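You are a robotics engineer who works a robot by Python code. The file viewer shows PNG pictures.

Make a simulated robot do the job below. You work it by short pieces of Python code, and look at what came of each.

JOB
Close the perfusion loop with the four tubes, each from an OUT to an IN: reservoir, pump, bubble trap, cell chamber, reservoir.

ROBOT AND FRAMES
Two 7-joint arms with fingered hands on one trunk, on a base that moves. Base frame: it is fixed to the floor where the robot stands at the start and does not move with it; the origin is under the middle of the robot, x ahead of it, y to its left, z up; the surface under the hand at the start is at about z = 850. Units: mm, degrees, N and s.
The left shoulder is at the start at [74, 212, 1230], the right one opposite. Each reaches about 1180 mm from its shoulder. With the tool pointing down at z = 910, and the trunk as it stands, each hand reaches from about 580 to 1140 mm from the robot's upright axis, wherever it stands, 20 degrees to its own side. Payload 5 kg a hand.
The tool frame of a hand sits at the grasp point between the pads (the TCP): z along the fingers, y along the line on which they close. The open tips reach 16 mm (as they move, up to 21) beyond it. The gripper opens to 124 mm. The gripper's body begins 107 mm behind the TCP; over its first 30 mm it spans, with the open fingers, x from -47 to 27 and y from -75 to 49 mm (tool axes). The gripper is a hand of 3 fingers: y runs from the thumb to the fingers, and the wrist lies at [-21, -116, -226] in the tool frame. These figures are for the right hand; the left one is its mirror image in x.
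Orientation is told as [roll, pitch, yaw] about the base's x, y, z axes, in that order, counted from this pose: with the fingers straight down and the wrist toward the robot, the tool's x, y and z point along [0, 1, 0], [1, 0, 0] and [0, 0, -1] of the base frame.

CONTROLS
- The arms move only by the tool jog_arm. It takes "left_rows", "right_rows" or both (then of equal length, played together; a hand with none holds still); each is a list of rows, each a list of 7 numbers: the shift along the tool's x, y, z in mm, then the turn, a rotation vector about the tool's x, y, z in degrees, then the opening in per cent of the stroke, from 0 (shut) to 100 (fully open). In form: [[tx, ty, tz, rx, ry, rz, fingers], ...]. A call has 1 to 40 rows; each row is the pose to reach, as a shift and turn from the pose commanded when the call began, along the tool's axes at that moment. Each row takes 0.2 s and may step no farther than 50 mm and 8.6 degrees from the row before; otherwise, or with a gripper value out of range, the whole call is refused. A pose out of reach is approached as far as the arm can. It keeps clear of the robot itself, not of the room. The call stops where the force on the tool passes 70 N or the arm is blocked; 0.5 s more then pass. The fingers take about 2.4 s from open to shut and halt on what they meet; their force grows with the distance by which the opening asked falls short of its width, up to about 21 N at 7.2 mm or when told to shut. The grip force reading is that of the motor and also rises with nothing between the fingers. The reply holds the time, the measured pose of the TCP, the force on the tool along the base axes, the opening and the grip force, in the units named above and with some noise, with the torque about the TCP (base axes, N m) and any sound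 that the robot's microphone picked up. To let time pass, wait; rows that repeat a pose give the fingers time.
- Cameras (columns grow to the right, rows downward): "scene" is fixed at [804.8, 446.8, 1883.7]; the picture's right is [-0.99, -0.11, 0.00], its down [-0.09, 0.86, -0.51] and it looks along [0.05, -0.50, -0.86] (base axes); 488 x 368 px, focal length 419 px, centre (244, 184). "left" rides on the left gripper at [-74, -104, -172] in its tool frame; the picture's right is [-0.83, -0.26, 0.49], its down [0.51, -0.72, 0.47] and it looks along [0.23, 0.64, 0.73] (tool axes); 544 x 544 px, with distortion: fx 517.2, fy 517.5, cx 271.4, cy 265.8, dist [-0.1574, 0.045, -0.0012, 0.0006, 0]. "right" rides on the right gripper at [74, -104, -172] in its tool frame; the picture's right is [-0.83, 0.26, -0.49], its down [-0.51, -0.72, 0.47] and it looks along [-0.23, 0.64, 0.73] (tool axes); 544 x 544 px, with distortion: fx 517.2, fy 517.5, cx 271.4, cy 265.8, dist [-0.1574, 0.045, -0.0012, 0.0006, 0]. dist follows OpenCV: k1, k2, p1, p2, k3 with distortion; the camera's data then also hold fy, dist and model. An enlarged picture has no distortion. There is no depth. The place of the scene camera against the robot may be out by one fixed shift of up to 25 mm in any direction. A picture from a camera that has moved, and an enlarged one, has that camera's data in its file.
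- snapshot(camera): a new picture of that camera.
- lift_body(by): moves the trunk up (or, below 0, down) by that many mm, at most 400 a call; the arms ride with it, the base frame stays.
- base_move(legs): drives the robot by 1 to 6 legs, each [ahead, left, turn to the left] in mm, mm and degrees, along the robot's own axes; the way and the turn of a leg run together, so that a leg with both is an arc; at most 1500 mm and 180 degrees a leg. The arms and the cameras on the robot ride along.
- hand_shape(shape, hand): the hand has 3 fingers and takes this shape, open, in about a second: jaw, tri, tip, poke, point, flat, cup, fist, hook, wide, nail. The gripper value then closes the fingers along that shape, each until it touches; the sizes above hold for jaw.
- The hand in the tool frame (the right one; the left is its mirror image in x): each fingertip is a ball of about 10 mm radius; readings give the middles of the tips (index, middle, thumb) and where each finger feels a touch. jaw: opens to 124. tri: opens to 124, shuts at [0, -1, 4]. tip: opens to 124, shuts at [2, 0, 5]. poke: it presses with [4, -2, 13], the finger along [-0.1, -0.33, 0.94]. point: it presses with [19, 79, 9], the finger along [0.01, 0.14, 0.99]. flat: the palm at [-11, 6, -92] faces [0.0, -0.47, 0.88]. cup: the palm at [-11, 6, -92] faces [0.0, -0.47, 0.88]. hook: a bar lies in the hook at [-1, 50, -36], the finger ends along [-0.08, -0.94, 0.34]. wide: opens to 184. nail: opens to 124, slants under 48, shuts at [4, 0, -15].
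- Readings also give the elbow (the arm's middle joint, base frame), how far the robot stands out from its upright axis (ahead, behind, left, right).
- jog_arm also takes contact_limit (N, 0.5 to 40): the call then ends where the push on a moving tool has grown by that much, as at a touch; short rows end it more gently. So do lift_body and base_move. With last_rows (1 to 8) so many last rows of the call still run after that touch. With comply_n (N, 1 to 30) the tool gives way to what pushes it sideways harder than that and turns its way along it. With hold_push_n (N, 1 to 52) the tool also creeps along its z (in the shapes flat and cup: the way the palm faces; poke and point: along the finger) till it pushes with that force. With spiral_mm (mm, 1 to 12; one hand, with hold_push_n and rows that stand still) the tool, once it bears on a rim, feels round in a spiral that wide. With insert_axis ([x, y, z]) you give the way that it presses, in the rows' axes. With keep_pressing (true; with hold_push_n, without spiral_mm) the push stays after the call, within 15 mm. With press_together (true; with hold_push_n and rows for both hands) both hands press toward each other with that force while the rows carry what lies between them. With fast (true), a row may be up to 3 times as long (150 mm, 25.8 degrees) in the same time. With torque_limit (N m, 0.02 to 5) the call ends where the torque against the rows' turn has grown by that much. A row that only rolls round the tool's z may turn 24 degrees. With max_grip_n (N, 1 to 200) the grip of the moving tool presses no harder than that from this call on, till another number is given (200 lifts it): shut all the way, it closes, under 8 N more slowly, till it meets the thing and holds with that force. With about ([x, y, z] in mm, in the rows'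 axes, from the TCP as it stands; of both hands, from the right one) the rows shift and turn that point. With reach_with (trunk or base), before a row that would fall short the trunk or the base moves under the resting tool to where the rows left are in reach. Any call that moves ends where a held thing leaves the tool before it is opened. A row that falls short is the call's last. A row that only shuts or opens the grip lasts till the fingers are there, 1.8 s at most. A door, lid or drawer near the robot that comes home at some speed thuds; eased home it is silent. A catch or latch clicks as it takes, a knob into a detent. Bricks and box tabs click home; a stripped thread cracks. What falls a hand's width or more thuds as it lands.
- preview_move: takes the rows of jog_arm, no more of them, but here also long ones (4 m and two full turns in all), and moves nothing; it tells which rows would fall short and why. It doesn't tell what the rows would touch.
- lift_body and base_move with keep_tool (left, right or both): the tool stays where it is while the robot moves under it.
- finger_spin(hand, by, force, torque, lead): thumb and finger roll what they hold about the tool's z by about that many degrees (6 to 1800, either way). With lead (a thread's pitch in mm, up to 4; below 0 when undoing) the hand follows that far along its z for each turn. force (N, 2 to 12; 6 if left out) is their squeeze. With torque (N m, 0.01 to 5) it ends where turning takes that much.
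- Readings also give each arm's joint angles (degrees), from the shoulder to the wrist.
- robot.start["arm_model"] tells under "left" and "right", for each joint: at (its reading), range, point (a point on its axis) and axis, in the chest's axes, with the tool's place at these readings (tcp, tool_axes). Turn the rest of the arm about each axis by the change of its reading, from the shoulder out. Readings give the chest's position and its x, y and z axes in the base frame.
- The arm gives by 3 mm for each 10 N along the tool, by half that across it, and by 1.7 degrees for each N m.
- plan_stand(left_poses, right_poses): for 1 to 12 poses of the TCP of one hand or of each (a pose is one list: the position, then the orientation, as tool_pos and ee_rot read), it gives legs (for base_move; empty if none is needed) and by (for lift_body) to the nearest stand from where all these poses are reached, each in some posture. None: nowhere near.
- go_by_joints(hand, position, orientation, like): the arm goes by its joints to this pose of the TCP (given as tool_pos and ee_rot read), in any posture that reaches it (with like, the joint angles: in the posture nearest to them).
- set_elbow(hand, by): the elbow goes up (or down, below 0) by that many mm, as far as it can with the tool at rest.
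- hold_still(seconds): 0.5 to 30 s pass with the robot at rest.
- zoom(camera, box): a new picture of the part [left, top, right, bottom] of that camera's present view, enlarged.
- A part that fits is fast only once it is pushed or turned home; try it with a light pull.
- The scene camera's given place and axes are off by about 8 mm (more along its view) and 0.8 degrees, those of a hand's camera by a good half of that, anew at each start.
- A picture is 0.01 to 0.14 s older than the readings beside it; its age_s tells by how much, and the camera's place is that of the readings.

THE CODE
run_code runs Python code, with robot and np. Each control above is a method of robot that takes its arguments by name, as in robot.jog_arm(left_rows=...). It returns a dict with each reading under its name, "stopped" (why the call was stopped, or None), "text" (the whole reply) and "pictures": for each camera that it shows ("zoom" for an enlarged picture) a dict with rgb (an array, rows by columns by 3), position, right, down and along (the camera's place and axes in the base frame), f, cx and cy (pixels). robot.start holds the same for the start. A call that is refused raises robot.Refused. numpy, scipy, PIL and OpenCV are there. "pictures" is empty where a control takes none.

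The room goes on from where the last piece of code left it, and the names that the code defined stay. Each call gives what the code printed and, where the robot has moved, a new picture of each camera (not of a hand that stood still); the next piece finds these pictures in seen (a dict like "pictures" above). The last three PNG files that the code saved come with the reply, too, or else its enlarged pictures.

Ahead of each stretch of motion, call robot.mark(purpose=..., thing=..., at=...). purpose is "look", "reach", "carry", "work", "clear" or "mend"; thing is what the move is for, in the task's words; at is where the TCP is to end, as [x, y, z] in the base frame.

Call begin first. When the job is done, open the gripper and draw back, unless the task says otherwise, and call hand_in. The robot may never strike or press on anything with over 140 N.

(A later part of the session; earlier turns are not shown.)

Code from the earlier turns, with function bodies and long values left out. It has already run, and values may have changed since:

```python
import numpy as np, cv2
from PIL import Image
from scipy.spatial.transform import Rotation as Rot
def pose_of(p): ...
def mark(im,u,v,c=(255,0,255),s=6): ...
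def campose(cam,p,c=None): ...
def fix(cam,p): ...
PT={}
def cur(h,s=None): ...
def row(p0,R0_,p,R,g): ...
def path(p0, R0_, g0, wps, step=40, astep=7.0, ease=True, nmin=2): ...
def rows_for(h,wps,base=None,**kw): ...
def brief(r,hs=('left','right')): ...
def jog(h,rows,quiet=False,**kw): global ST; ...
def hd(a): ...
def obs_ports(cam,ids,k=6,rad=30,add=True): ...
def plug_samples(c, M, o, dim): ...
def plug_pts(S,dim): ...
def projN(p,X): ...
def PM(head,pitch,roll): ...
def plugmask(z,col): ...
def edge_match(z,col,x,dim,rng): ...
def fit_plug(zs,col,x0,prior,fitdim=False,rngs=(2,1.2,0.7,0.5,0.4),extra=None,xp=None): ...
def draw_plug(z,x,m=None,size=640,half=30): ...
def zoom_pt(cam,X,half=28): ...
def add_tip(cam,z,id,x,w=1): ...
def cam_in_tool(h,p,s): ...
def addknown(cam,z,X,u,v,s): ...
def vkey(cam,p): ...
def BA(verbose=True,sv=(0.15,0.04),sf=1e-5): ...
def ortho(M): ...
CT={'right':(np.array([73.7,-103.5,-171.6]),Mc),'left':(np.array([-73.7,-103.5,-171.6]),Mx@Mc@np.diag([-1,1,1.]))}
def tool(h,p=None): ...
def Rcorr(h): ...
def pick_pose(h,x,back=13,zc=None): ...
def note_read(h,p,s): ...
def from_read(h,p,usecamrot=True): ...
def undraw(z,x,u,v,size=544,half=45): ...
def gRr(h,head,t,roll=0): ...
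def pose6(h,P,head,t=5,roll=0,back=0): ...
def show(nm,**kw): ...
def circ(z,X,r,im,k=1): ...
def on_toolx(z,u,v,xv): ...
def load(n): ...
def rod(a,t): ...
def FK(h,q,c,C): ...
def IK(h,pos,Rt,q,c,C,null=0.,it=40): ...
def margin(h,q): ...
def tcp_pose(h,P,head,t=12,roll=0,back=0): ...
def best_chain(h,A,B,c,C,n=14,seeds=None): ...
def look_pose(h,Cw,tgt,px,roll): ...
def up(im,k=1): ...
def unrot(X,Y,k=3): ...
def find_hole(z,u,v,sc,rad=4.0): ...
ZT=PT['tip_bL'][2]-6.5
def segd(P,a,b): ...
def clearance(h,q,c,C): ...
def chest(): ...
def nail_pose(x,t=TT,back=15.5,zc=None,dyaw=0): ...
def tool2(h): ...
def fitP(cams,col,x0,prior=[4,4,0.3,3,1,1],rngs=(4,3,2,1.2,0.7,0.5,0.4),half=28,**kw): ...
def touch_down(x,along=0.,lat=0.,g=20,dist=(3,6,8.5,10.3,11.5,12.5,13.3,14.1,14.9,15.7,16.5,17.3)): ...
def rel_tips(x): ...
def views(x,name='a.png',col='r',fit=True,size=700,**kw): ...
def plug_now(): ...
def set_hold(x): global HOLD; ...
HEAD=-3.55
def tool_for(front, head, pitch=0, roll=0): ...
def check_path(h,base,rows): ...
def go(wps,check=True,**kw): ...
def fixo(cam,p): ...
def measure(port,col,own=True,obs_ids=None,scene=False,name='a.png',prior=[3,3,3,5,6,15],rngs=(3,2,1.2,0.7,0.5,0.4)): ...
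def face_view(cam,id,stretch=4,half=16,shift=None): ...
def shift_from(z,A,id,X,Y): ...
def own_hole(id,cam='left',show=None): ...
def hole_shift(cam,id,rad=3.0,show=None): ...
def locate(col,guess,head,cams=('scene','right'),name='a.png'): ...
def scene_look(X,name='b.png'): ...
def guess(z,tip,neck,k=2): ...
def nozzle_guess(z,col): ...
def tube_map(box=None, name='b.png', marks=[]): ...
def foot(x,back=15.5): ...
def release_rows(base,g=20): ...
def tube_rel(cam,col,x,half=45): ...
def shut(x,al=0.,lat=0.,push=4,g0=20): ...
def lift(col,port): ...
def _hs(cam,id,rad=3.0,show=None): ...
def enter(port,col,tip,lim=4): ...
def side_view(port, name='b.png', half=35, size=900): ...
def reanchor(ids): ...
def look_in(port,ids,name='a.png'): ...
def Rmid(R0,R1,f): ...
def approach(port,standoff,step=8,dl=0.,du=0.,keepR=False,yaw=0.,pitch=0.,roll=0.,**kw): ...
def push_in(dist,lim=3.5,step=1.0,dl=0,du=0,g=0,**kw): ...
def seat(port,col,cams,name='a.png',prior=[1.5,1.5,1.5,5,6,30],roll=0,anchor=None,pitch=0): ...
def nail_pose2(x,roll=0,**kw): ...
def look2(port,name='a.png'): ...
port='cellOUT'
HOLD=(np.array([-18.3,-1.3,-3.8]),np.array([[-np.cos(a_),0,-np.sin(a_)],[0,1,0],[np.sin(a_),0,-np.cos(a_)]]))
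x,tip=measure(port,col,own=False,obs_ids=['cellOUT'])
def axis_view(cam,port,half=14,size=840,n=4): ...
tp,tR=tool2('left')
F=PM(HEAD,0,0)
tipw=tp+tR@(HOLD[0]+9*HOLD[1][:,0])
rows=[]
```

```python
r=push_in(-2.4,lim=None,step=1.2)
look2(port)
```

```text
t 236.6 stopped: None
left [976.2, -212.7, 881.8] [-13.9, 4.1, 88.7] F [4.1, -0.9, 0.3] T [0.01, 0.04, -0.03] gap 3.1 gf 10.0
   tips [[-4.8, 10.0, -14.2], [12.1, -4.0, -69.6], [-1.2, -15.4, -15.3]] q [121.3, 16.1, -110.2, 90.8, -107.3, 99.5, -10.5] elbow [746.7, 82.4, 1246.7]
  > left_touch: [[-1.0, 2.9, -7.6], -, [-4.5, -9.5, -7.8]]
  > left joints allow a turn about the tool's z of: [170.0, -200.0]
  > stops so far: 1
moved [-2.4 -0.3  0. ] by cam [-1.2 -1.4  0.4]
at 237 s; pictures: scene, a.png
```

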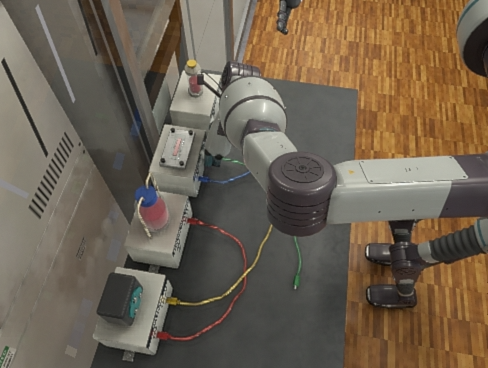

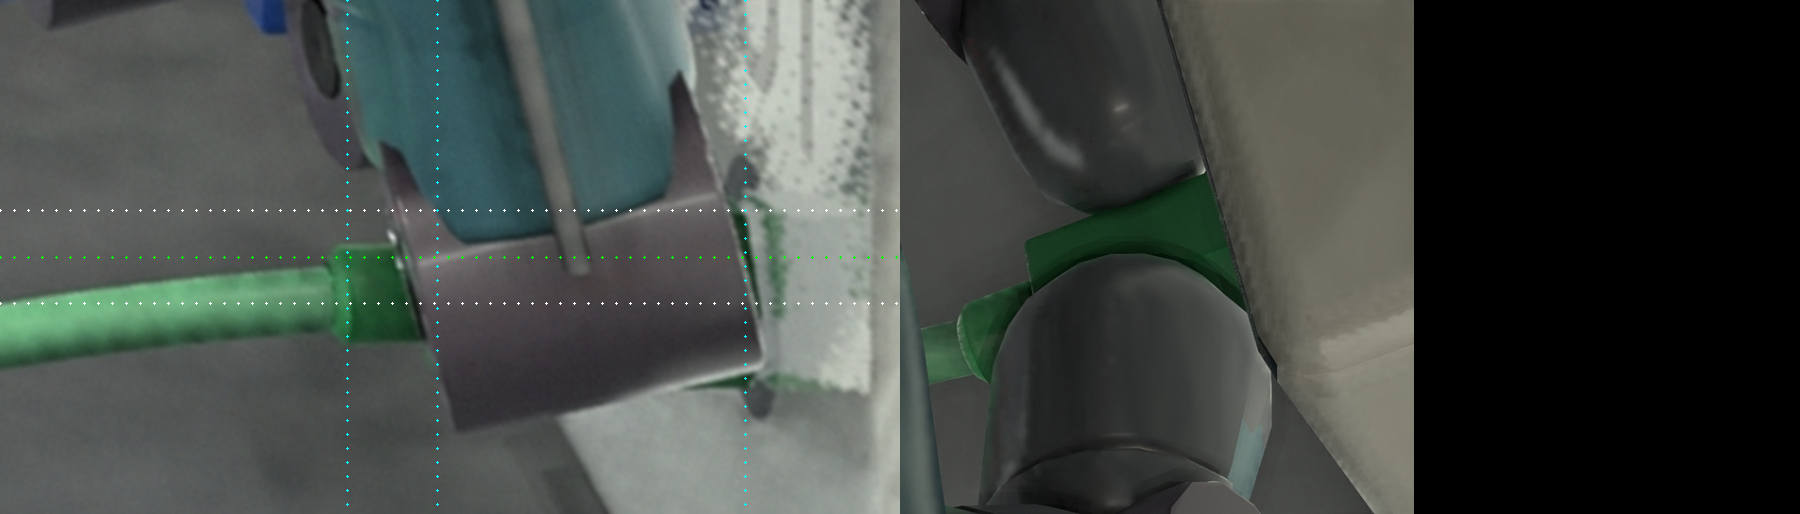

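```python
base=tool2('left'); p0,R=base
robot.mark(purpose='clear',thing='green tube plug in cell chamber OUT',at=(p0+[-14,0,22]).tolist())
r=jog('left',release_rows(base),max_grip_n=5)
tube_map(None,'c.png')
zz=scene_look(np.array([712,112,0.])); g,h0=nozzle_guess(zz,'g'); XP=locate('g',g,h0,cams=('scene',))
XP[2]=ZT+6.5; XP[4]=0; XP[5]=0
base=tool2('left'); p0,R=base
tcp,Rp=nail_pose2(XP,-1); print(tcp)
wps=[(p0+[-14,0,22],R,20),(p0+[-58,20,56],Rmid(R,Rp,0.07),20),(np.array([800,-45,945]),Rmid(R,Rp,0.58),20),(tcp+[12,-30,60],Rmid(R,Rp,0.96),20),(tcp+[0,-1,33],Rp,20),(tcp+[0,0,11],Rp,20)]
rows=rows_for('left',wps,base=base,step=36,astep=7); check_path('left',base,rows); print(robot.preview_move(left_rows=rows)['text'])
```

```text
t 238.5 stopped: None
left [975.0, -211.6, 881.1] [-13.9, 4.2, 88.7] F [-0.3, -0.5, 0.8] T [0.04, -0.04, 0.0] gap 24.4 gf 0.1
   tips [[-3.9, 22.3, -13.7], [11.8, -3.6, -57.3], [-3.0, -23.6, -15.5]] q [121.3, 16.2, -110.1, 90.8, -107.3, 99.5, -10.5] elbow [746.7, 82.4, 1246.7]
  > left_mean force: [0.15, 0.05, -0.09]
  > right_mean force: [-0.03, 0.0, -0.1]
  > left joints allow a turn about the tool's z of: [170.0, -200.0]
  > stops so far: 1
guess [716.6 112.8 855.1] [713.9 130.5 855.1] 98.8
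plug [712.74, 122.18, 845.28, 83.15, -1.0, 61.32] rm 2.26 [97]
[710.5 108.  845.9]
rows 17 clear {'wrist': 95, 'cam': 55, 'bulb': 166, 'flange': 111} margin 0 elbow y max 356 q end [ 117.   55. -110.  115.  -79.  106.   60.]
every row is in reach
left fingertips at the last pose, as now bent (base frame): [[689.0, 111.0, 871.0], [712.0, 79.0, 907.0], [735.0, 103.0, 873.0]]
at 239 s; pictures: scene, left, c.png, b.png, a.png
```

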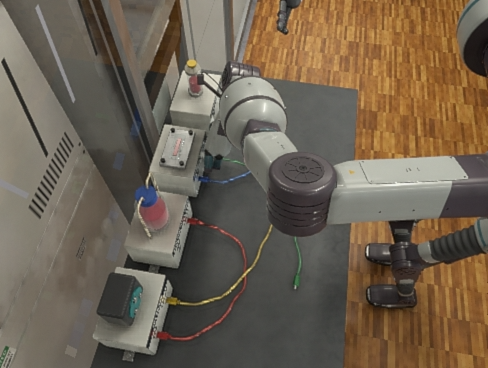

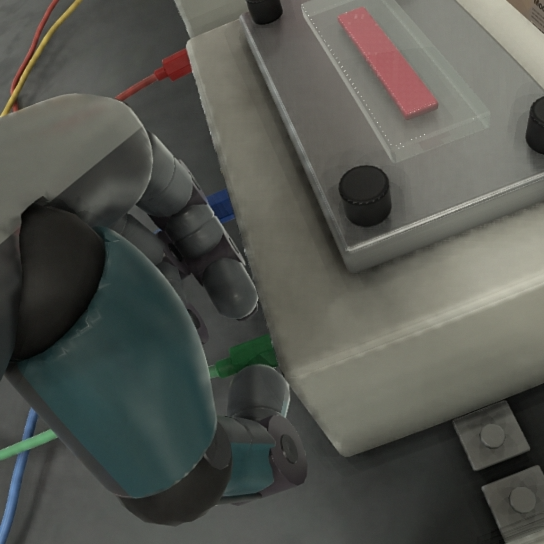

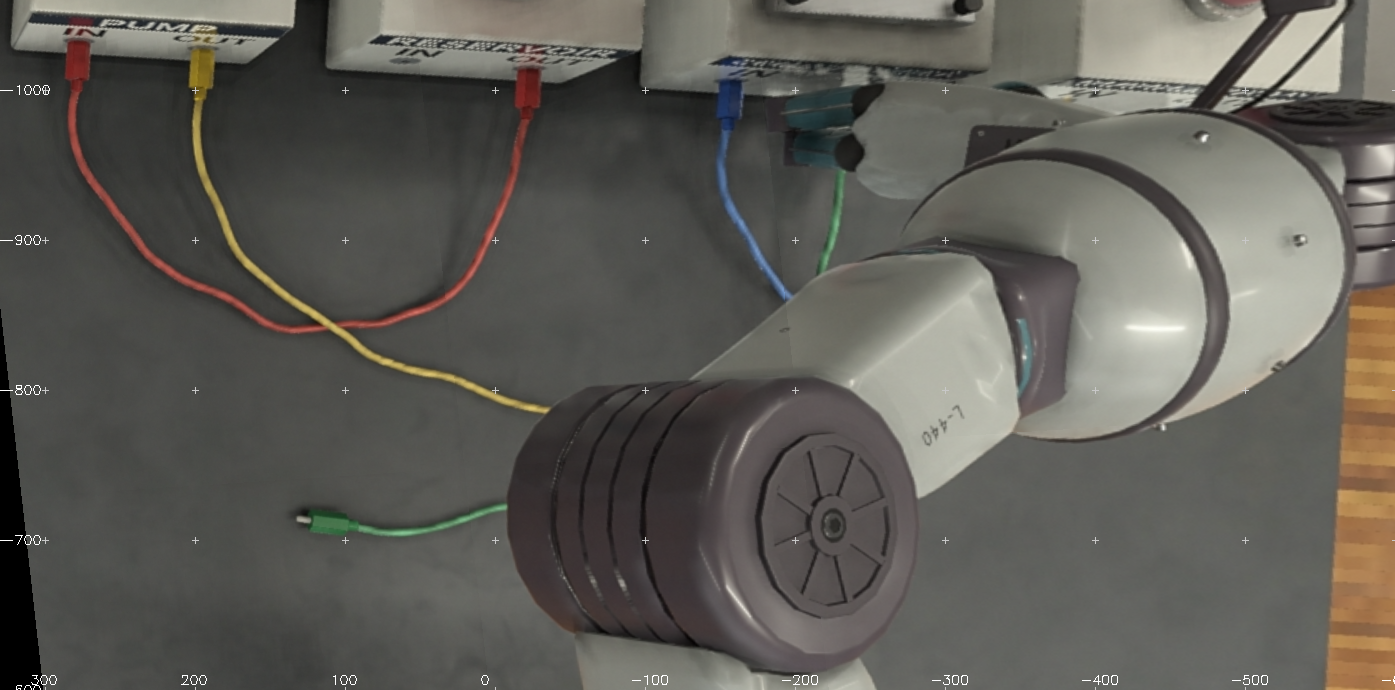

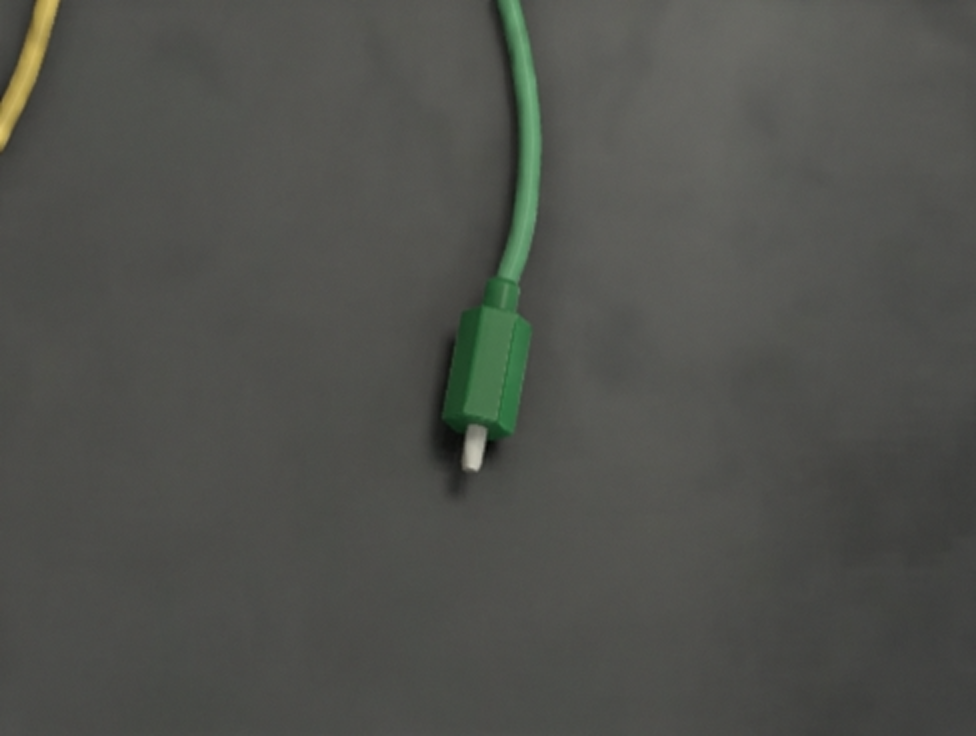

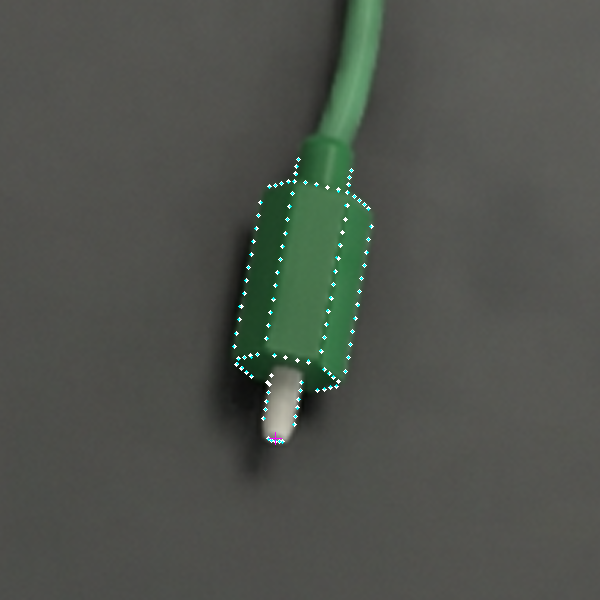

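```python
XP=locate('g',np.array([713.5,125,0.]),83,cams=('scene',),name='b.png')
assert abs(XP[2]-855)<2.5
XP[2]=ZT+6.5; XP[4]=0; XP[5]=0; XP[0]-=1.0
base=tool2('left'); p0,R=base
tcp,Rp=nail_pose2(XP,-1); print(tcp)
wps=[(p0+[-14,0,22],R,20),(p0+[-58,20,56],Rmid(R,Rp,0.07),20),(np.array([800,-45,945]),Rmid(R,Rp,0.58),20),(tcp+[12,-30,60],Rmid(R,Rp,0.96),20),(tcp+[0,-1,33],Rp,20),(tcp+[0,0,11],Rp,20)]
robot.mark(purpose='reach',thing='green tube plug for reservoir IN',at=tcp.tolist())
r=go(wps,step=36,astep=7)
x=views(XP,col='g'); print(x, rel_tips(x))
```

```text
plug [712.51, 121.52, 843.2, 83.17, -1.12, 1.85] rm 1.33 [93]
Traceback (most recent call last):
  File "code165", line 2, in <module>
    assert abs(XP[2]-855)<2.5
           ^^^^^^^^^^^^^^^^^^
AssertionError
at 239 s; pictures: b.png
```

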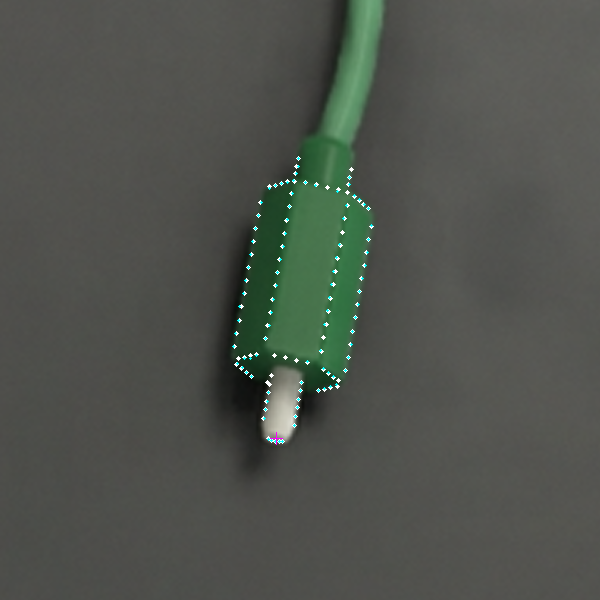

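```python
ray=XP[:3]-zz['position']; XP[:3]=XP[:3]+ray*(ZT+6.5-XP[2])/ray[2]; XP[4]=0; XP[5]=0; XP[0]-=1.0; print(XP)
base=tool2('left'); p0,R=base
tcp,Rp=nail_pose2(XP,-1); print(tcp)
wps=[(p0+[-14,0,22],R,20),(p0+[-58,20,56],Rmid(R,Rp,0.07),20),(np.array([800,-45,945]),Rmid(R,Rp,0.58),20),(tcp+[12,-30,60],Rmid(R,Rp,0.96),20),(tcp+[0,-1,33],Rp,20),(tcp+[0,0,11],Rp,20)]
robot.mark(purpose='reach',thing='green tube plug for reservoir IN',at=tcp.tolist())
r=go(wps,step=36,astep=7)
x=views(XP,col='g'); print(x, rel_tips(x))
```

```text
[712.6 125.2 855.1  83.2   0.    0. ]
[710.3 110.9 845.9]
rows 17 clear {'wrist': 95, 'cam': 55, 'bulb': 166, 'flange': 111} margin 0 elbow y max 358 q end [ 117.   56. -110.  115.  -79.  106.   60.]
t 242.4 stopped: None
left [712.1, 110.5, 858.3] [-18.3, 0.9, 173.0] F [-0.8, 0.4, 0.3] T [0.0, 0.02, 0.0] gap 24.5 gf 0.0
   tips [[-3.9, 22.3, -13.7], [11.8, -3.6, -57.3], [-3.0, -23.6, -15.5]] q [129.6, 51.4, -126.1, 114.6, -74.4, 97.3, 57.9] elbow [602.1, 339.4, 1271.8]
  > left joints allow a turn about the tool's z of: [150.0, -120.0]
  > stops so far: 1
plug [710.23, 124.64, 855.27, 83.16, -0.37, 0.42] sd [0.18, 0.04, 0.29, 0.28, 0.43, 0.71] rm 0.51 [62]
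[710.2 124.6 855.3  83.2  -0.4   0.4] [array([-14.6,  19.4,  17.1]), array([-43.5,  -5.8,  53.8]), array([-16.2, -26.5,  19.2])]
at 242 s; pictures: scene, left, a.png
```

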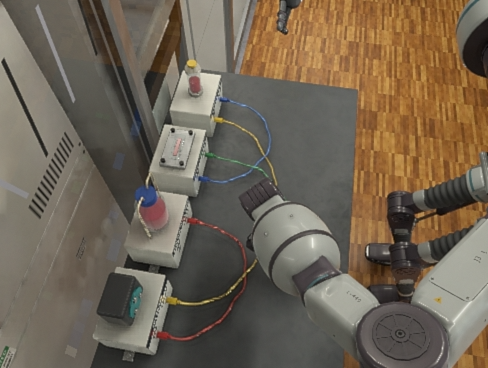

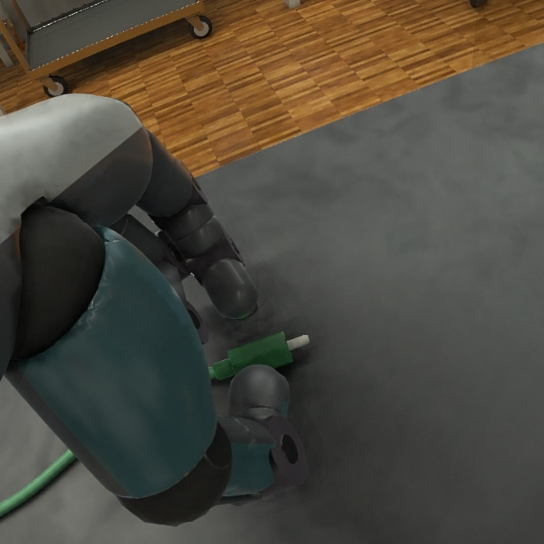

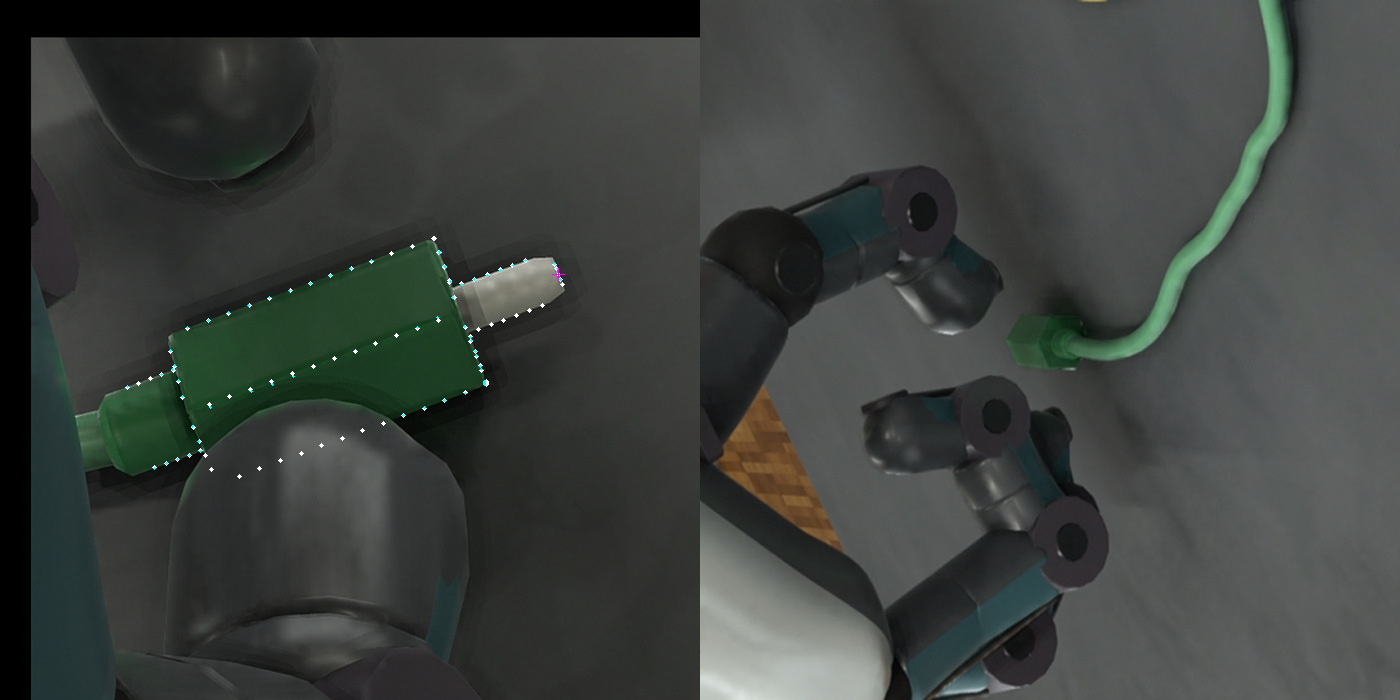

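```python
r=touch_down(x,-1.2,2.7,dist=(3.5,7,9.3,10.8,11.8,12.6,13.4,14.2,15,15.8,16.6,17.4))
x=views(x,col='g'); print(x, rel_tips(x))
```

```text
t 244.7 stopped: stopped in row 9 (left hand): the force on the tool changed by as much as was asked; the commanded pose now lies on the row's line, as far along as the tool got
left [709.9, 109.3, 844.2] [-18.3, 0.9, 173.0] F [0.1, 0.3, 0.1] T [0.01, 0.01, -0.01] gap 25.4 gf 0.1
   tips [[-3.9, 22.3, -13.7], [11.8, -3.6, -57.3], [-3.0, -23.5, -17.1]] q [128.3, 51.1, -126.2, 114.3, -75.4, 96.4, 58.1] elbow [603.5, 333.4, 1264.7]
  > left_touch: [-, -, [2.9, -15.1, -6.9]]
  > left joints allow a turn about the tool's z of: [150.0, -120.0]
  > stops so far: 1
  > stopped in row 9 (left hand): the force on the tool changed by as much as was asked; the commanded pose now lies on the row's line, as far along as the tool got
plug [710.57, 125.01, 855.55, 83.01, -0.14, -0.32] sd [0.22, 0.04, 0.37, 0.32, 0.48, 0.71] rm 0.53 [60]
[710.6 125.  855.6  83.   -0.1  -0.3] [array([-15.7,  21.3,   4.7]), array([-44.4,  -4. ,  41.6]), array([-17.6, -24.4,   8.4])]
at 245 s; pictures: scene, left, a.png
```

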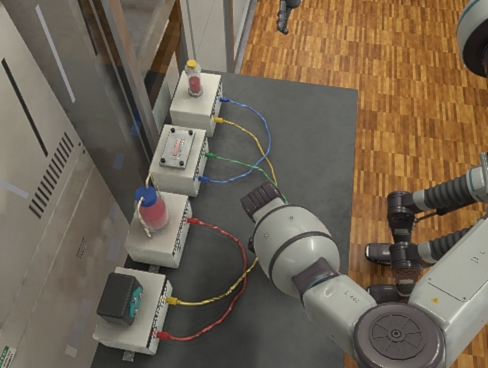

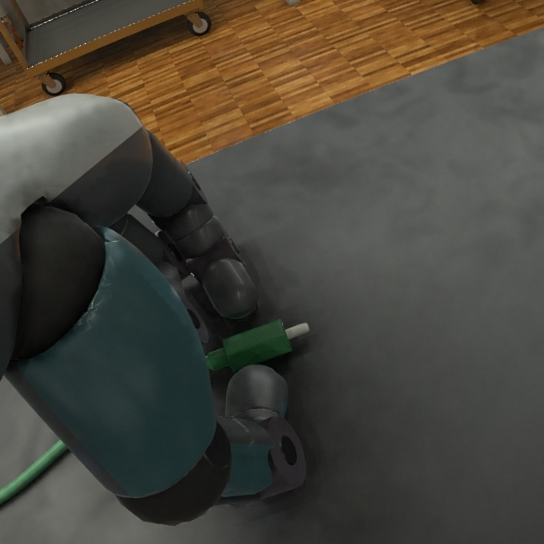

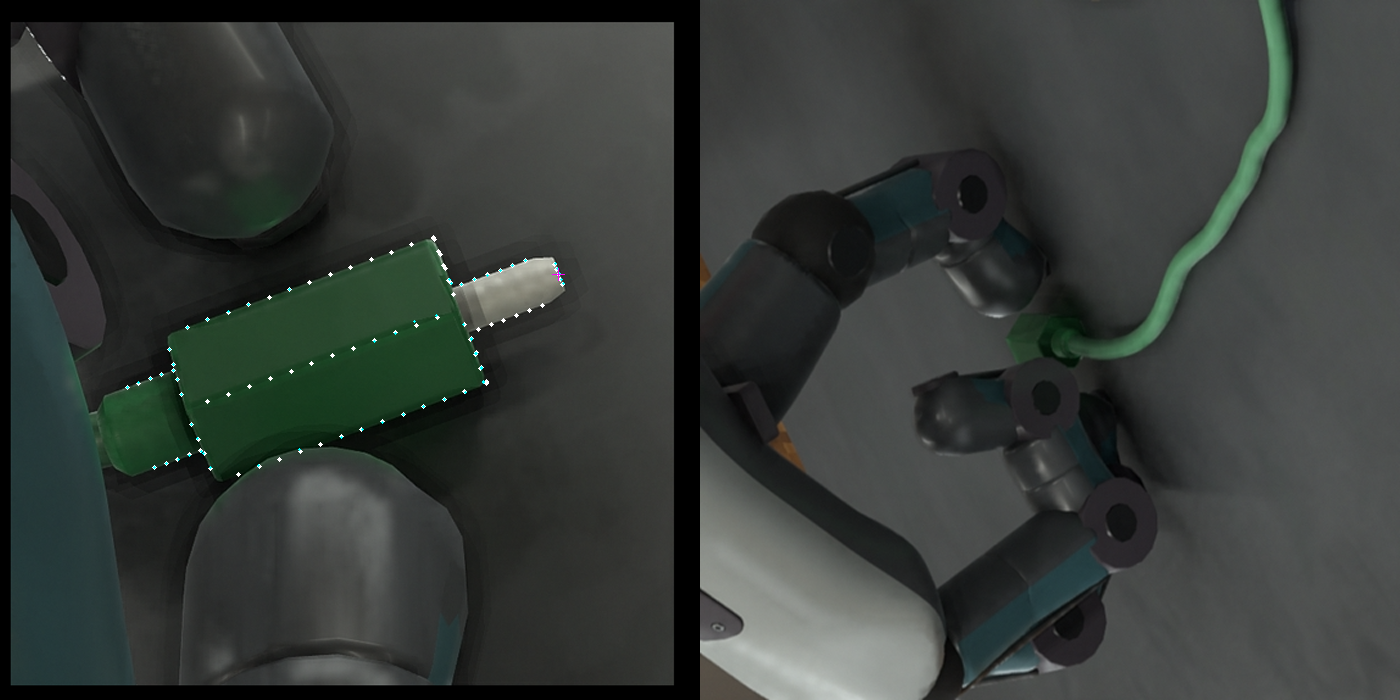

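```python
r=shut(x,-0.2,0.7,push=4,g0=20)
x=views(x,col='g',prior=[3,3,2,6,8,20]); set_hold(x); print(x, rel_tips(x))
```

```text
t 246.4 stopped: None
left [709.9, 109.2, 845.7] [-18.3, 1.0, 172.9] F [0.2, -0.3, 4.4] T [-0.02, -0.06, 0.04] gap 8.3 gf 5.2
   tips [[-6.0, 12.0, -14.2], [11.8, -3.6, -57.3], [-2.6, -17.7, -15.8]] q [128.2, 51.2, -126.1, 114.5, -75.4, 96.3, 58.2] elbow [603.5, 333.4, 1264.7]
  > left_mean force: [0.57, 0.15, 3.8]
  > left_touch: [[-3.4, 5.4, -10.7], -, [-0.3, -9.9, -9.5]]
  > right_mean force: [0.1, 0.12, 0.09]
  > left joints allow a turn about the tool's z of: [220.0, -120.0]
  > stops so far: 1
plug [711.63, 125.83, 855.41, 82.37, -0.6, -1.3] sd [0.32, 0.05, 0.53, 0.33, 0.5, 0.71] rm 0.63 [60]
in tool: front [-18.29, -0.99, -4.46] t_eff 18.9 yaw -0.5
[711.6 125.8 855.4  82.4  -0.6  -1.3] [array([-14.9,  12.9,   5. ]), array([-45.5,  -2.4,  40.3]), array([-18.4, -16.8,   5.9])]
at 246 s; pictures: scene, left, a.png
```

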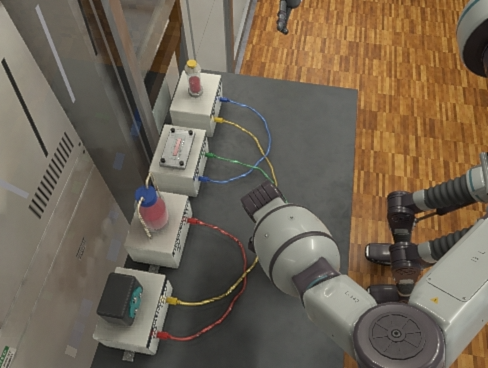

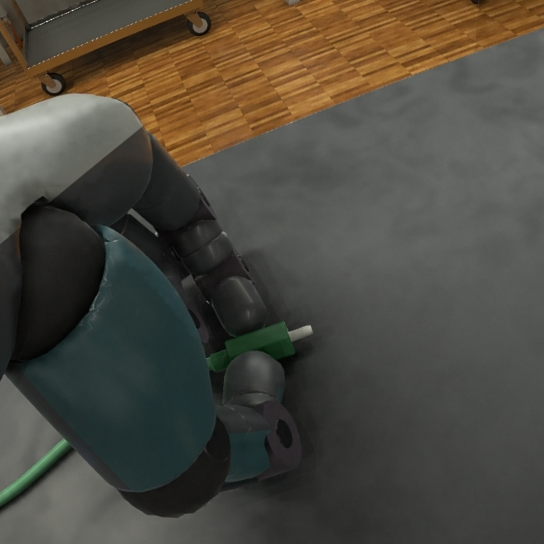

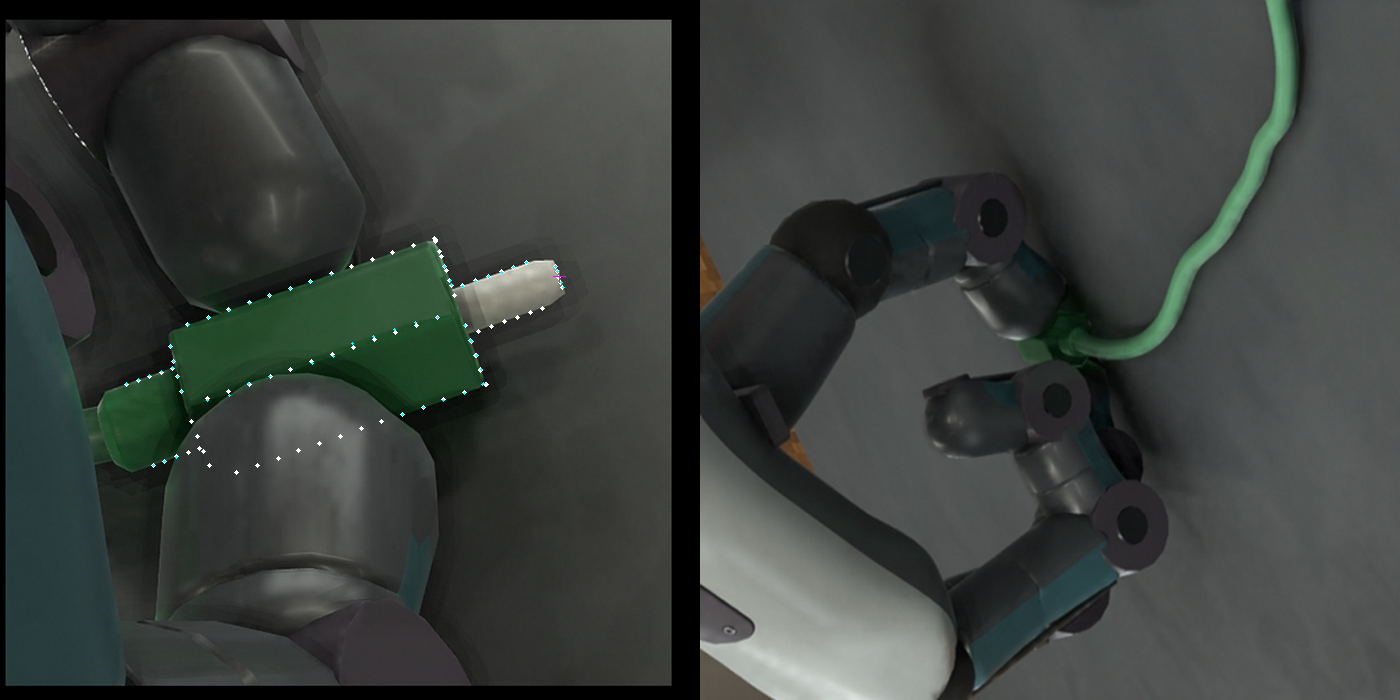

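```python
port='resIN'; col='g'
x=lift(col,port); print(x)
te=np.degrees(np.arctan2(HOLD[1][2,0],-HOLD[1][0,0]))
for roll in (10,5,0,-4):
    p,R_=tool_for(PT[port]+2*hd(HEAD),HEAD,15-te,roll)
    q,e,P=IK('left',p,R_,np.array([129.3, 54.0, -123.4, 100.3, -123.9, 83.9, -33.5]),*chest()); print(roll,np.round(q),round(margin('left',q)),clearance('left',q,*chest()),(p+R_@CT['left'][0]).round())
```

```text
t 247.6 stopped: None
left [708.2, 110.8, 871.7] [-18.3, 1.0, 172.9] F [-0.6, 0.6, 0.0] T [0.03, 0.01, -0.01] gap 6.7 gf 3.0
   tips [[-6.6, 12.3, -15.5], [12.0, -4.9, -64.8], [-3.6, -15.3, -15.9]] q [130.2, 52.3, -125.0, 115.8, -73.9, 98.6, 58.5] elbow [594.2, 338.7, 1277.0]
  > left_touch: [[-2.7, 3.2, -9.2], -, [-3.1, -7.6, -10.9]]
  > left joints allow a turn about the tool's z of: [130.0, -120.0]
  > stops so far: 1
plug [711.55, 125.06, 880.33, 82.58, 0.58, -2.8] sd [0.4, 0.07, 0.69, 0.55, 0.86, 0.6] rm 0.33 [39]
in tool: front [-17.45, -0.9, -2.61] t_eff 17.6 yaw -0.4
[array([-14.3,  13.3,   8.8]), array([-46.8,  -3.5,  50.4]), array([-17.1, -14.4,   8.7])]
[711.6 125.1 880.3  82.6   0.6  -2.8]
10 [ 127.   38. -123.   99. -123.   97.  -24.] 18 {'wrist': 89, 'cam': 41, 'bulb': 143, 'flange': 64} [1015.  -58. 1046.]
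5 [ 127.   40. -121.  100. -121.   94.  -25.] 21 {'wrist': 83, 'cam': 31, 'bulb': 151, 'flange': 60} [1017.  -44. 1057.]
0 [ 127.   42. -120.  100. -119.   90.  -25.] 25 {'wrist': 78, 'cam': 23, 'bulb': 160, 'flange': 56} [1018.  -29. 1066.]
-4 [ 127.   44. -119.  100. -117.   87.  -26.] 28 {'wrist': 72, 'cam': 19, 'bulb': 168, 'flange': 55} [1019.  -16. 1073.]
at 248 s; pictures: scene, left, a.png
```

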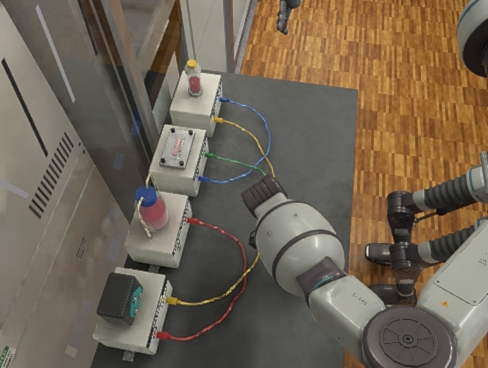

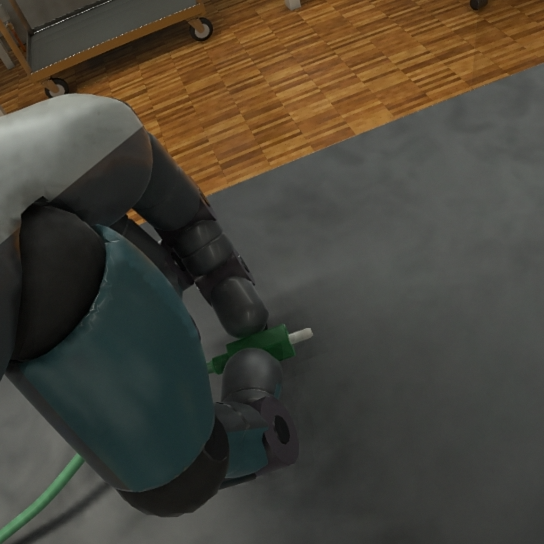

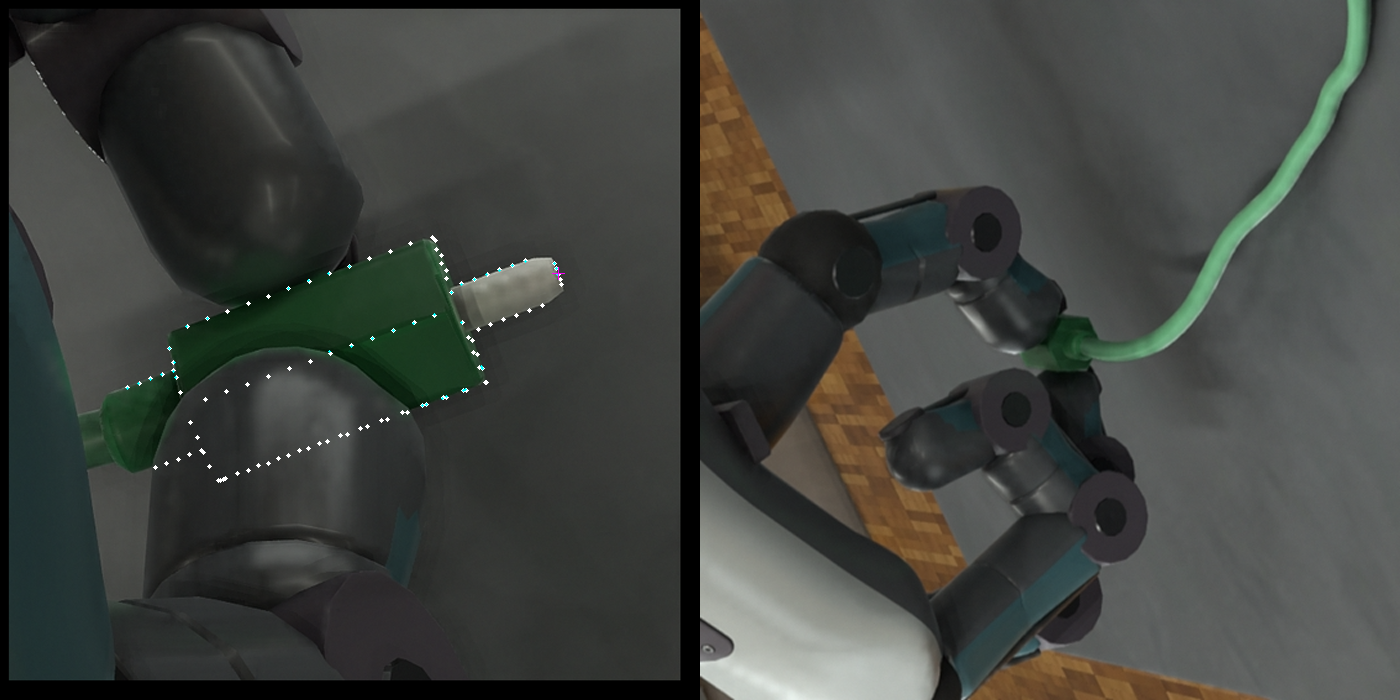

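```python
roll=4; pz=16.5-te
wps=[tool_for([775,125,905],65,pz+1.5,0)+(0,),tool_for([858,108,922],38,pz+1,1.5)+(0,),tool_for([922,88,912],13,pz,3)+(0,),tool_for([956,78,895],-1,pz,roll)+(0,),tool_for(PT[port]-(9+22)*hd(HEAD)+[0,0,-0.5],HEAD,pz,roll)+(0,)]
r=go(wps,step=25,astep=6.5,max_grip_n=10)
x,tip=measure(port,col,obs_ids=['resIN'])
```

```text
rows 16 clear {'wrist': 112, 'cam': 62, 'bulb': 180, 'flange': 94} margin 10 elbow y max 338 q end [ 134.   39. -131.  106. -118.   89.  -17.]
t 251.5 stopped: None
left [963.7, 79.9, 881.1] [-16.8, -3.7, 86.8] F [0.2, 1.0, -1.2] T [-0.07, -0.02, 0.02] gap 4.1 gf 4.9
   tips [[-6.1, 11.0, -13.6], [11.5, -3.1, -68.4], [-2.7, -15.9, -16.5]] q [132.5, 40.9, -128.1, 106.1, -119.4, 90.2, -18.1] elbow [652.7, 273.0, 1303.4]
  > left_touch: [[-2.0, 3.9, -7.7], -, [-2.8, -8.2, -11.3]]
  > left joints allow a turn about the tool's z of: [120.0, -220.0]
  > stops so far: 1
Traceback (most recent call last):
  File "code170", line 4, in <module>
    x,tip=measure(port,col,obs_ids=['resIN'])
          ~~~~~~~^^^^^^^^^^^^^^^^^^^^^^^^^^^^
  File "code57", line 14, in measure
    ss=[hole_shift('right',i,show=show) for i in (obs_ids or [port])]; print('obs shifts',[(s.round(2).tolist(),round(n,1)) for s,n in ss]); SH['right']=np.mean([s for s,n in ss],0)
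        ~~~~~~~~~~^^^^^^^^^^^^^^^^^^^^^
  File "code60", line 24, in hole_shift
    return _hs(cam,id,rad,show)
  File "code78", line 9, in _hs
    a,b,n=find_hole(z,u,v,sc,3.5); o,d=ray(z,a,b); w=PT[id]-o; s=w-(w@d)*d
                                       ~~~^^^^^^^
TypeError: 'numpy.ndarray' object is not callable
at 251 s; pictures: scene, left, 1412_zoom.png
```

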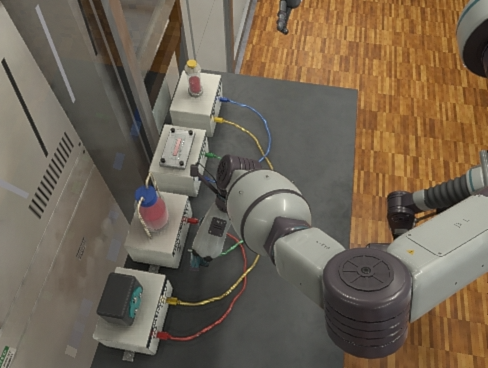

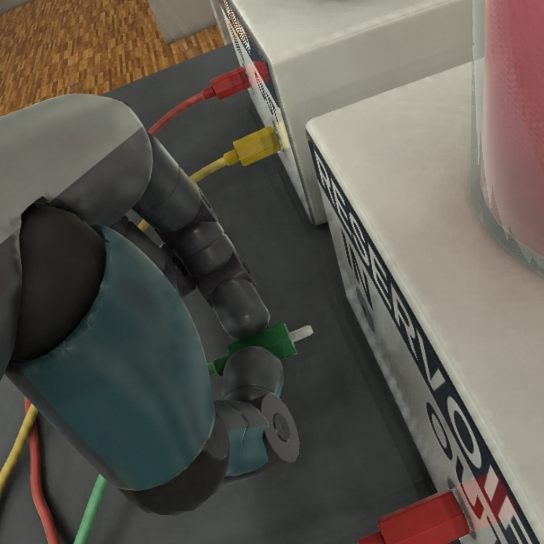

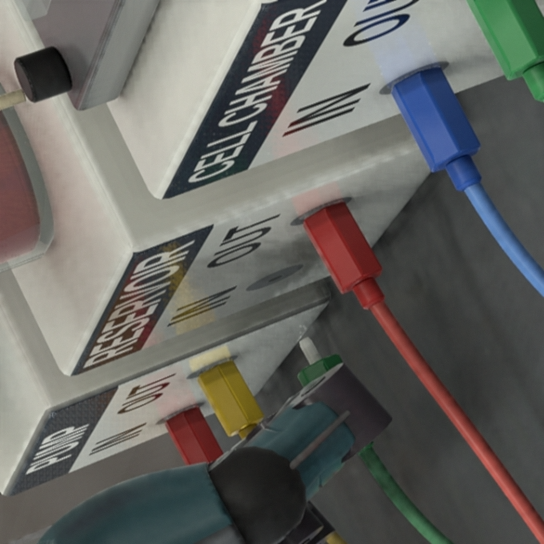

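```python
import linecache,ast
src=None
for i in range(1,171):
    t=''.join(linecache.getlines(f'code{i}'))
    if 'def ray(' in t:
        for nd in ast.parse(t).body:
            if isinstance(nd,ast.FunctionDef) and nd.name=='ray': src=ast.get_source_segment(t,nd)
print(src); exec(src,globals())
x,tip=measure(port,col,obs_ids=['resIN'])
```

```text
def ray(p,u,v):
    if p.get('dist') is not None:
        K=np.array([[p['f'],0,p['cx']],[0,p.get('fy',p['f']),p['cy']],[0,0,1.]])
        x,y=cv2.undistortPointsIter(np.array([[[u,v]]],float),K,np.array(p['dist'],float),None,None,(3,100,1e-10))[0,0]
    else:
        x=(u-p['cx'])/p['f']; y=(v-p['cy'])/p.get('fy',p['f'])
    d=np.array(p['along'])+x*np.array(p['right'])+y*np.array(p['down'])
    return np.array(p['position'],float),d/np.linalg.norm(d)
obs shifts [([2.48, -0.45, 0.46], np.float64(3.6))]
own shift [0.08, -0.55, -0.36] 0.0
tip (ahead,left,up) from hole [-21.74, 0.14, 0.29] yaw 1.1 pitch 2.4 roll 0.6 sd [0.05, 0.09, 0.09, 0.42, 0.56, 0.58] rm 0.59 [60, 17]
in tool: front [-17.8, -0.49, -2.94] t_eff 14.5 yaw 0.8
at 251 s; pictures: a.png
```

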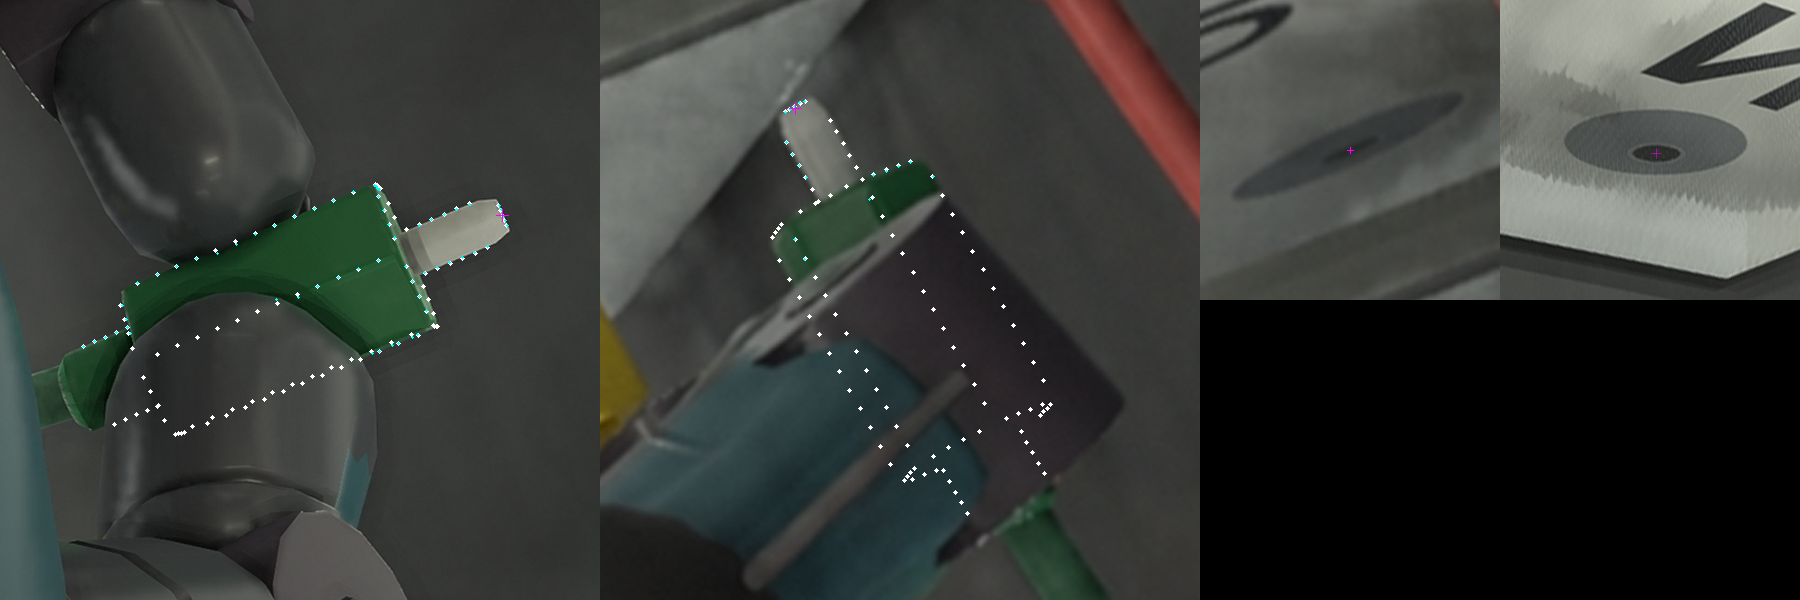

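```python
r=approach(port,11,yaw=0.3,pitch=1.3,roll=4)
x,tip=measure(port,col,obs_ids=['resIN']); side_view(port,'b.png')
z=zoom_pt('right',np.array([1030,-25,1060.]),90); Image.fromarray(cv2.resize(z['rgb'],None,fx=1.4,fy=1.4,interpolation=cv2.INTER_CUBIC)).save('c.png')
```

```text
t 252.6 stopped: None
left [974.9, 77.9, 881.4] [-15.7, -4.1, 85.9] F [0.2, -0.3, -0.7] T [0.03, 0.01, 0.02] gap 4.7 gf 4.2
   tips [[-6.1, 11.0, -13.6], [11.5, -3.1, -68.4], [-2.7, -15.9, -16.5]] q [132.2, 40.0, -127.8, 104.0, -118.8, 89.7, -20.6] elbow [657.4, 267.9, 1301.6]
  > left_touch: [[-3.1, 3.7, -9.0], -, [-1.3, -7.8, -10.9]]
  > left joints allow a turn about the tool's z of: [120.0, -220.0]
  > stops so far: 1
obs shifts [([2.3, -0.48, 0.18], np.float64(3.7))]
own shift [1.1, -1.27, -0.76] 0.0
tip (ahead,left,up) from hole [-10.15, -0.66, -0.35] yaw -1.0 pitch 2.3 roll 0.9 sd [0.05, 0.09, 0.11, 0.44, 0.58, 0.57] rm 0.52 [56, 16]
in tool: front [-17.46, -0.0, -1.68] t_eff 13.4 yaw -0.4
at 253 s; pictures: scene, left, a.png, b.png, c.png
```

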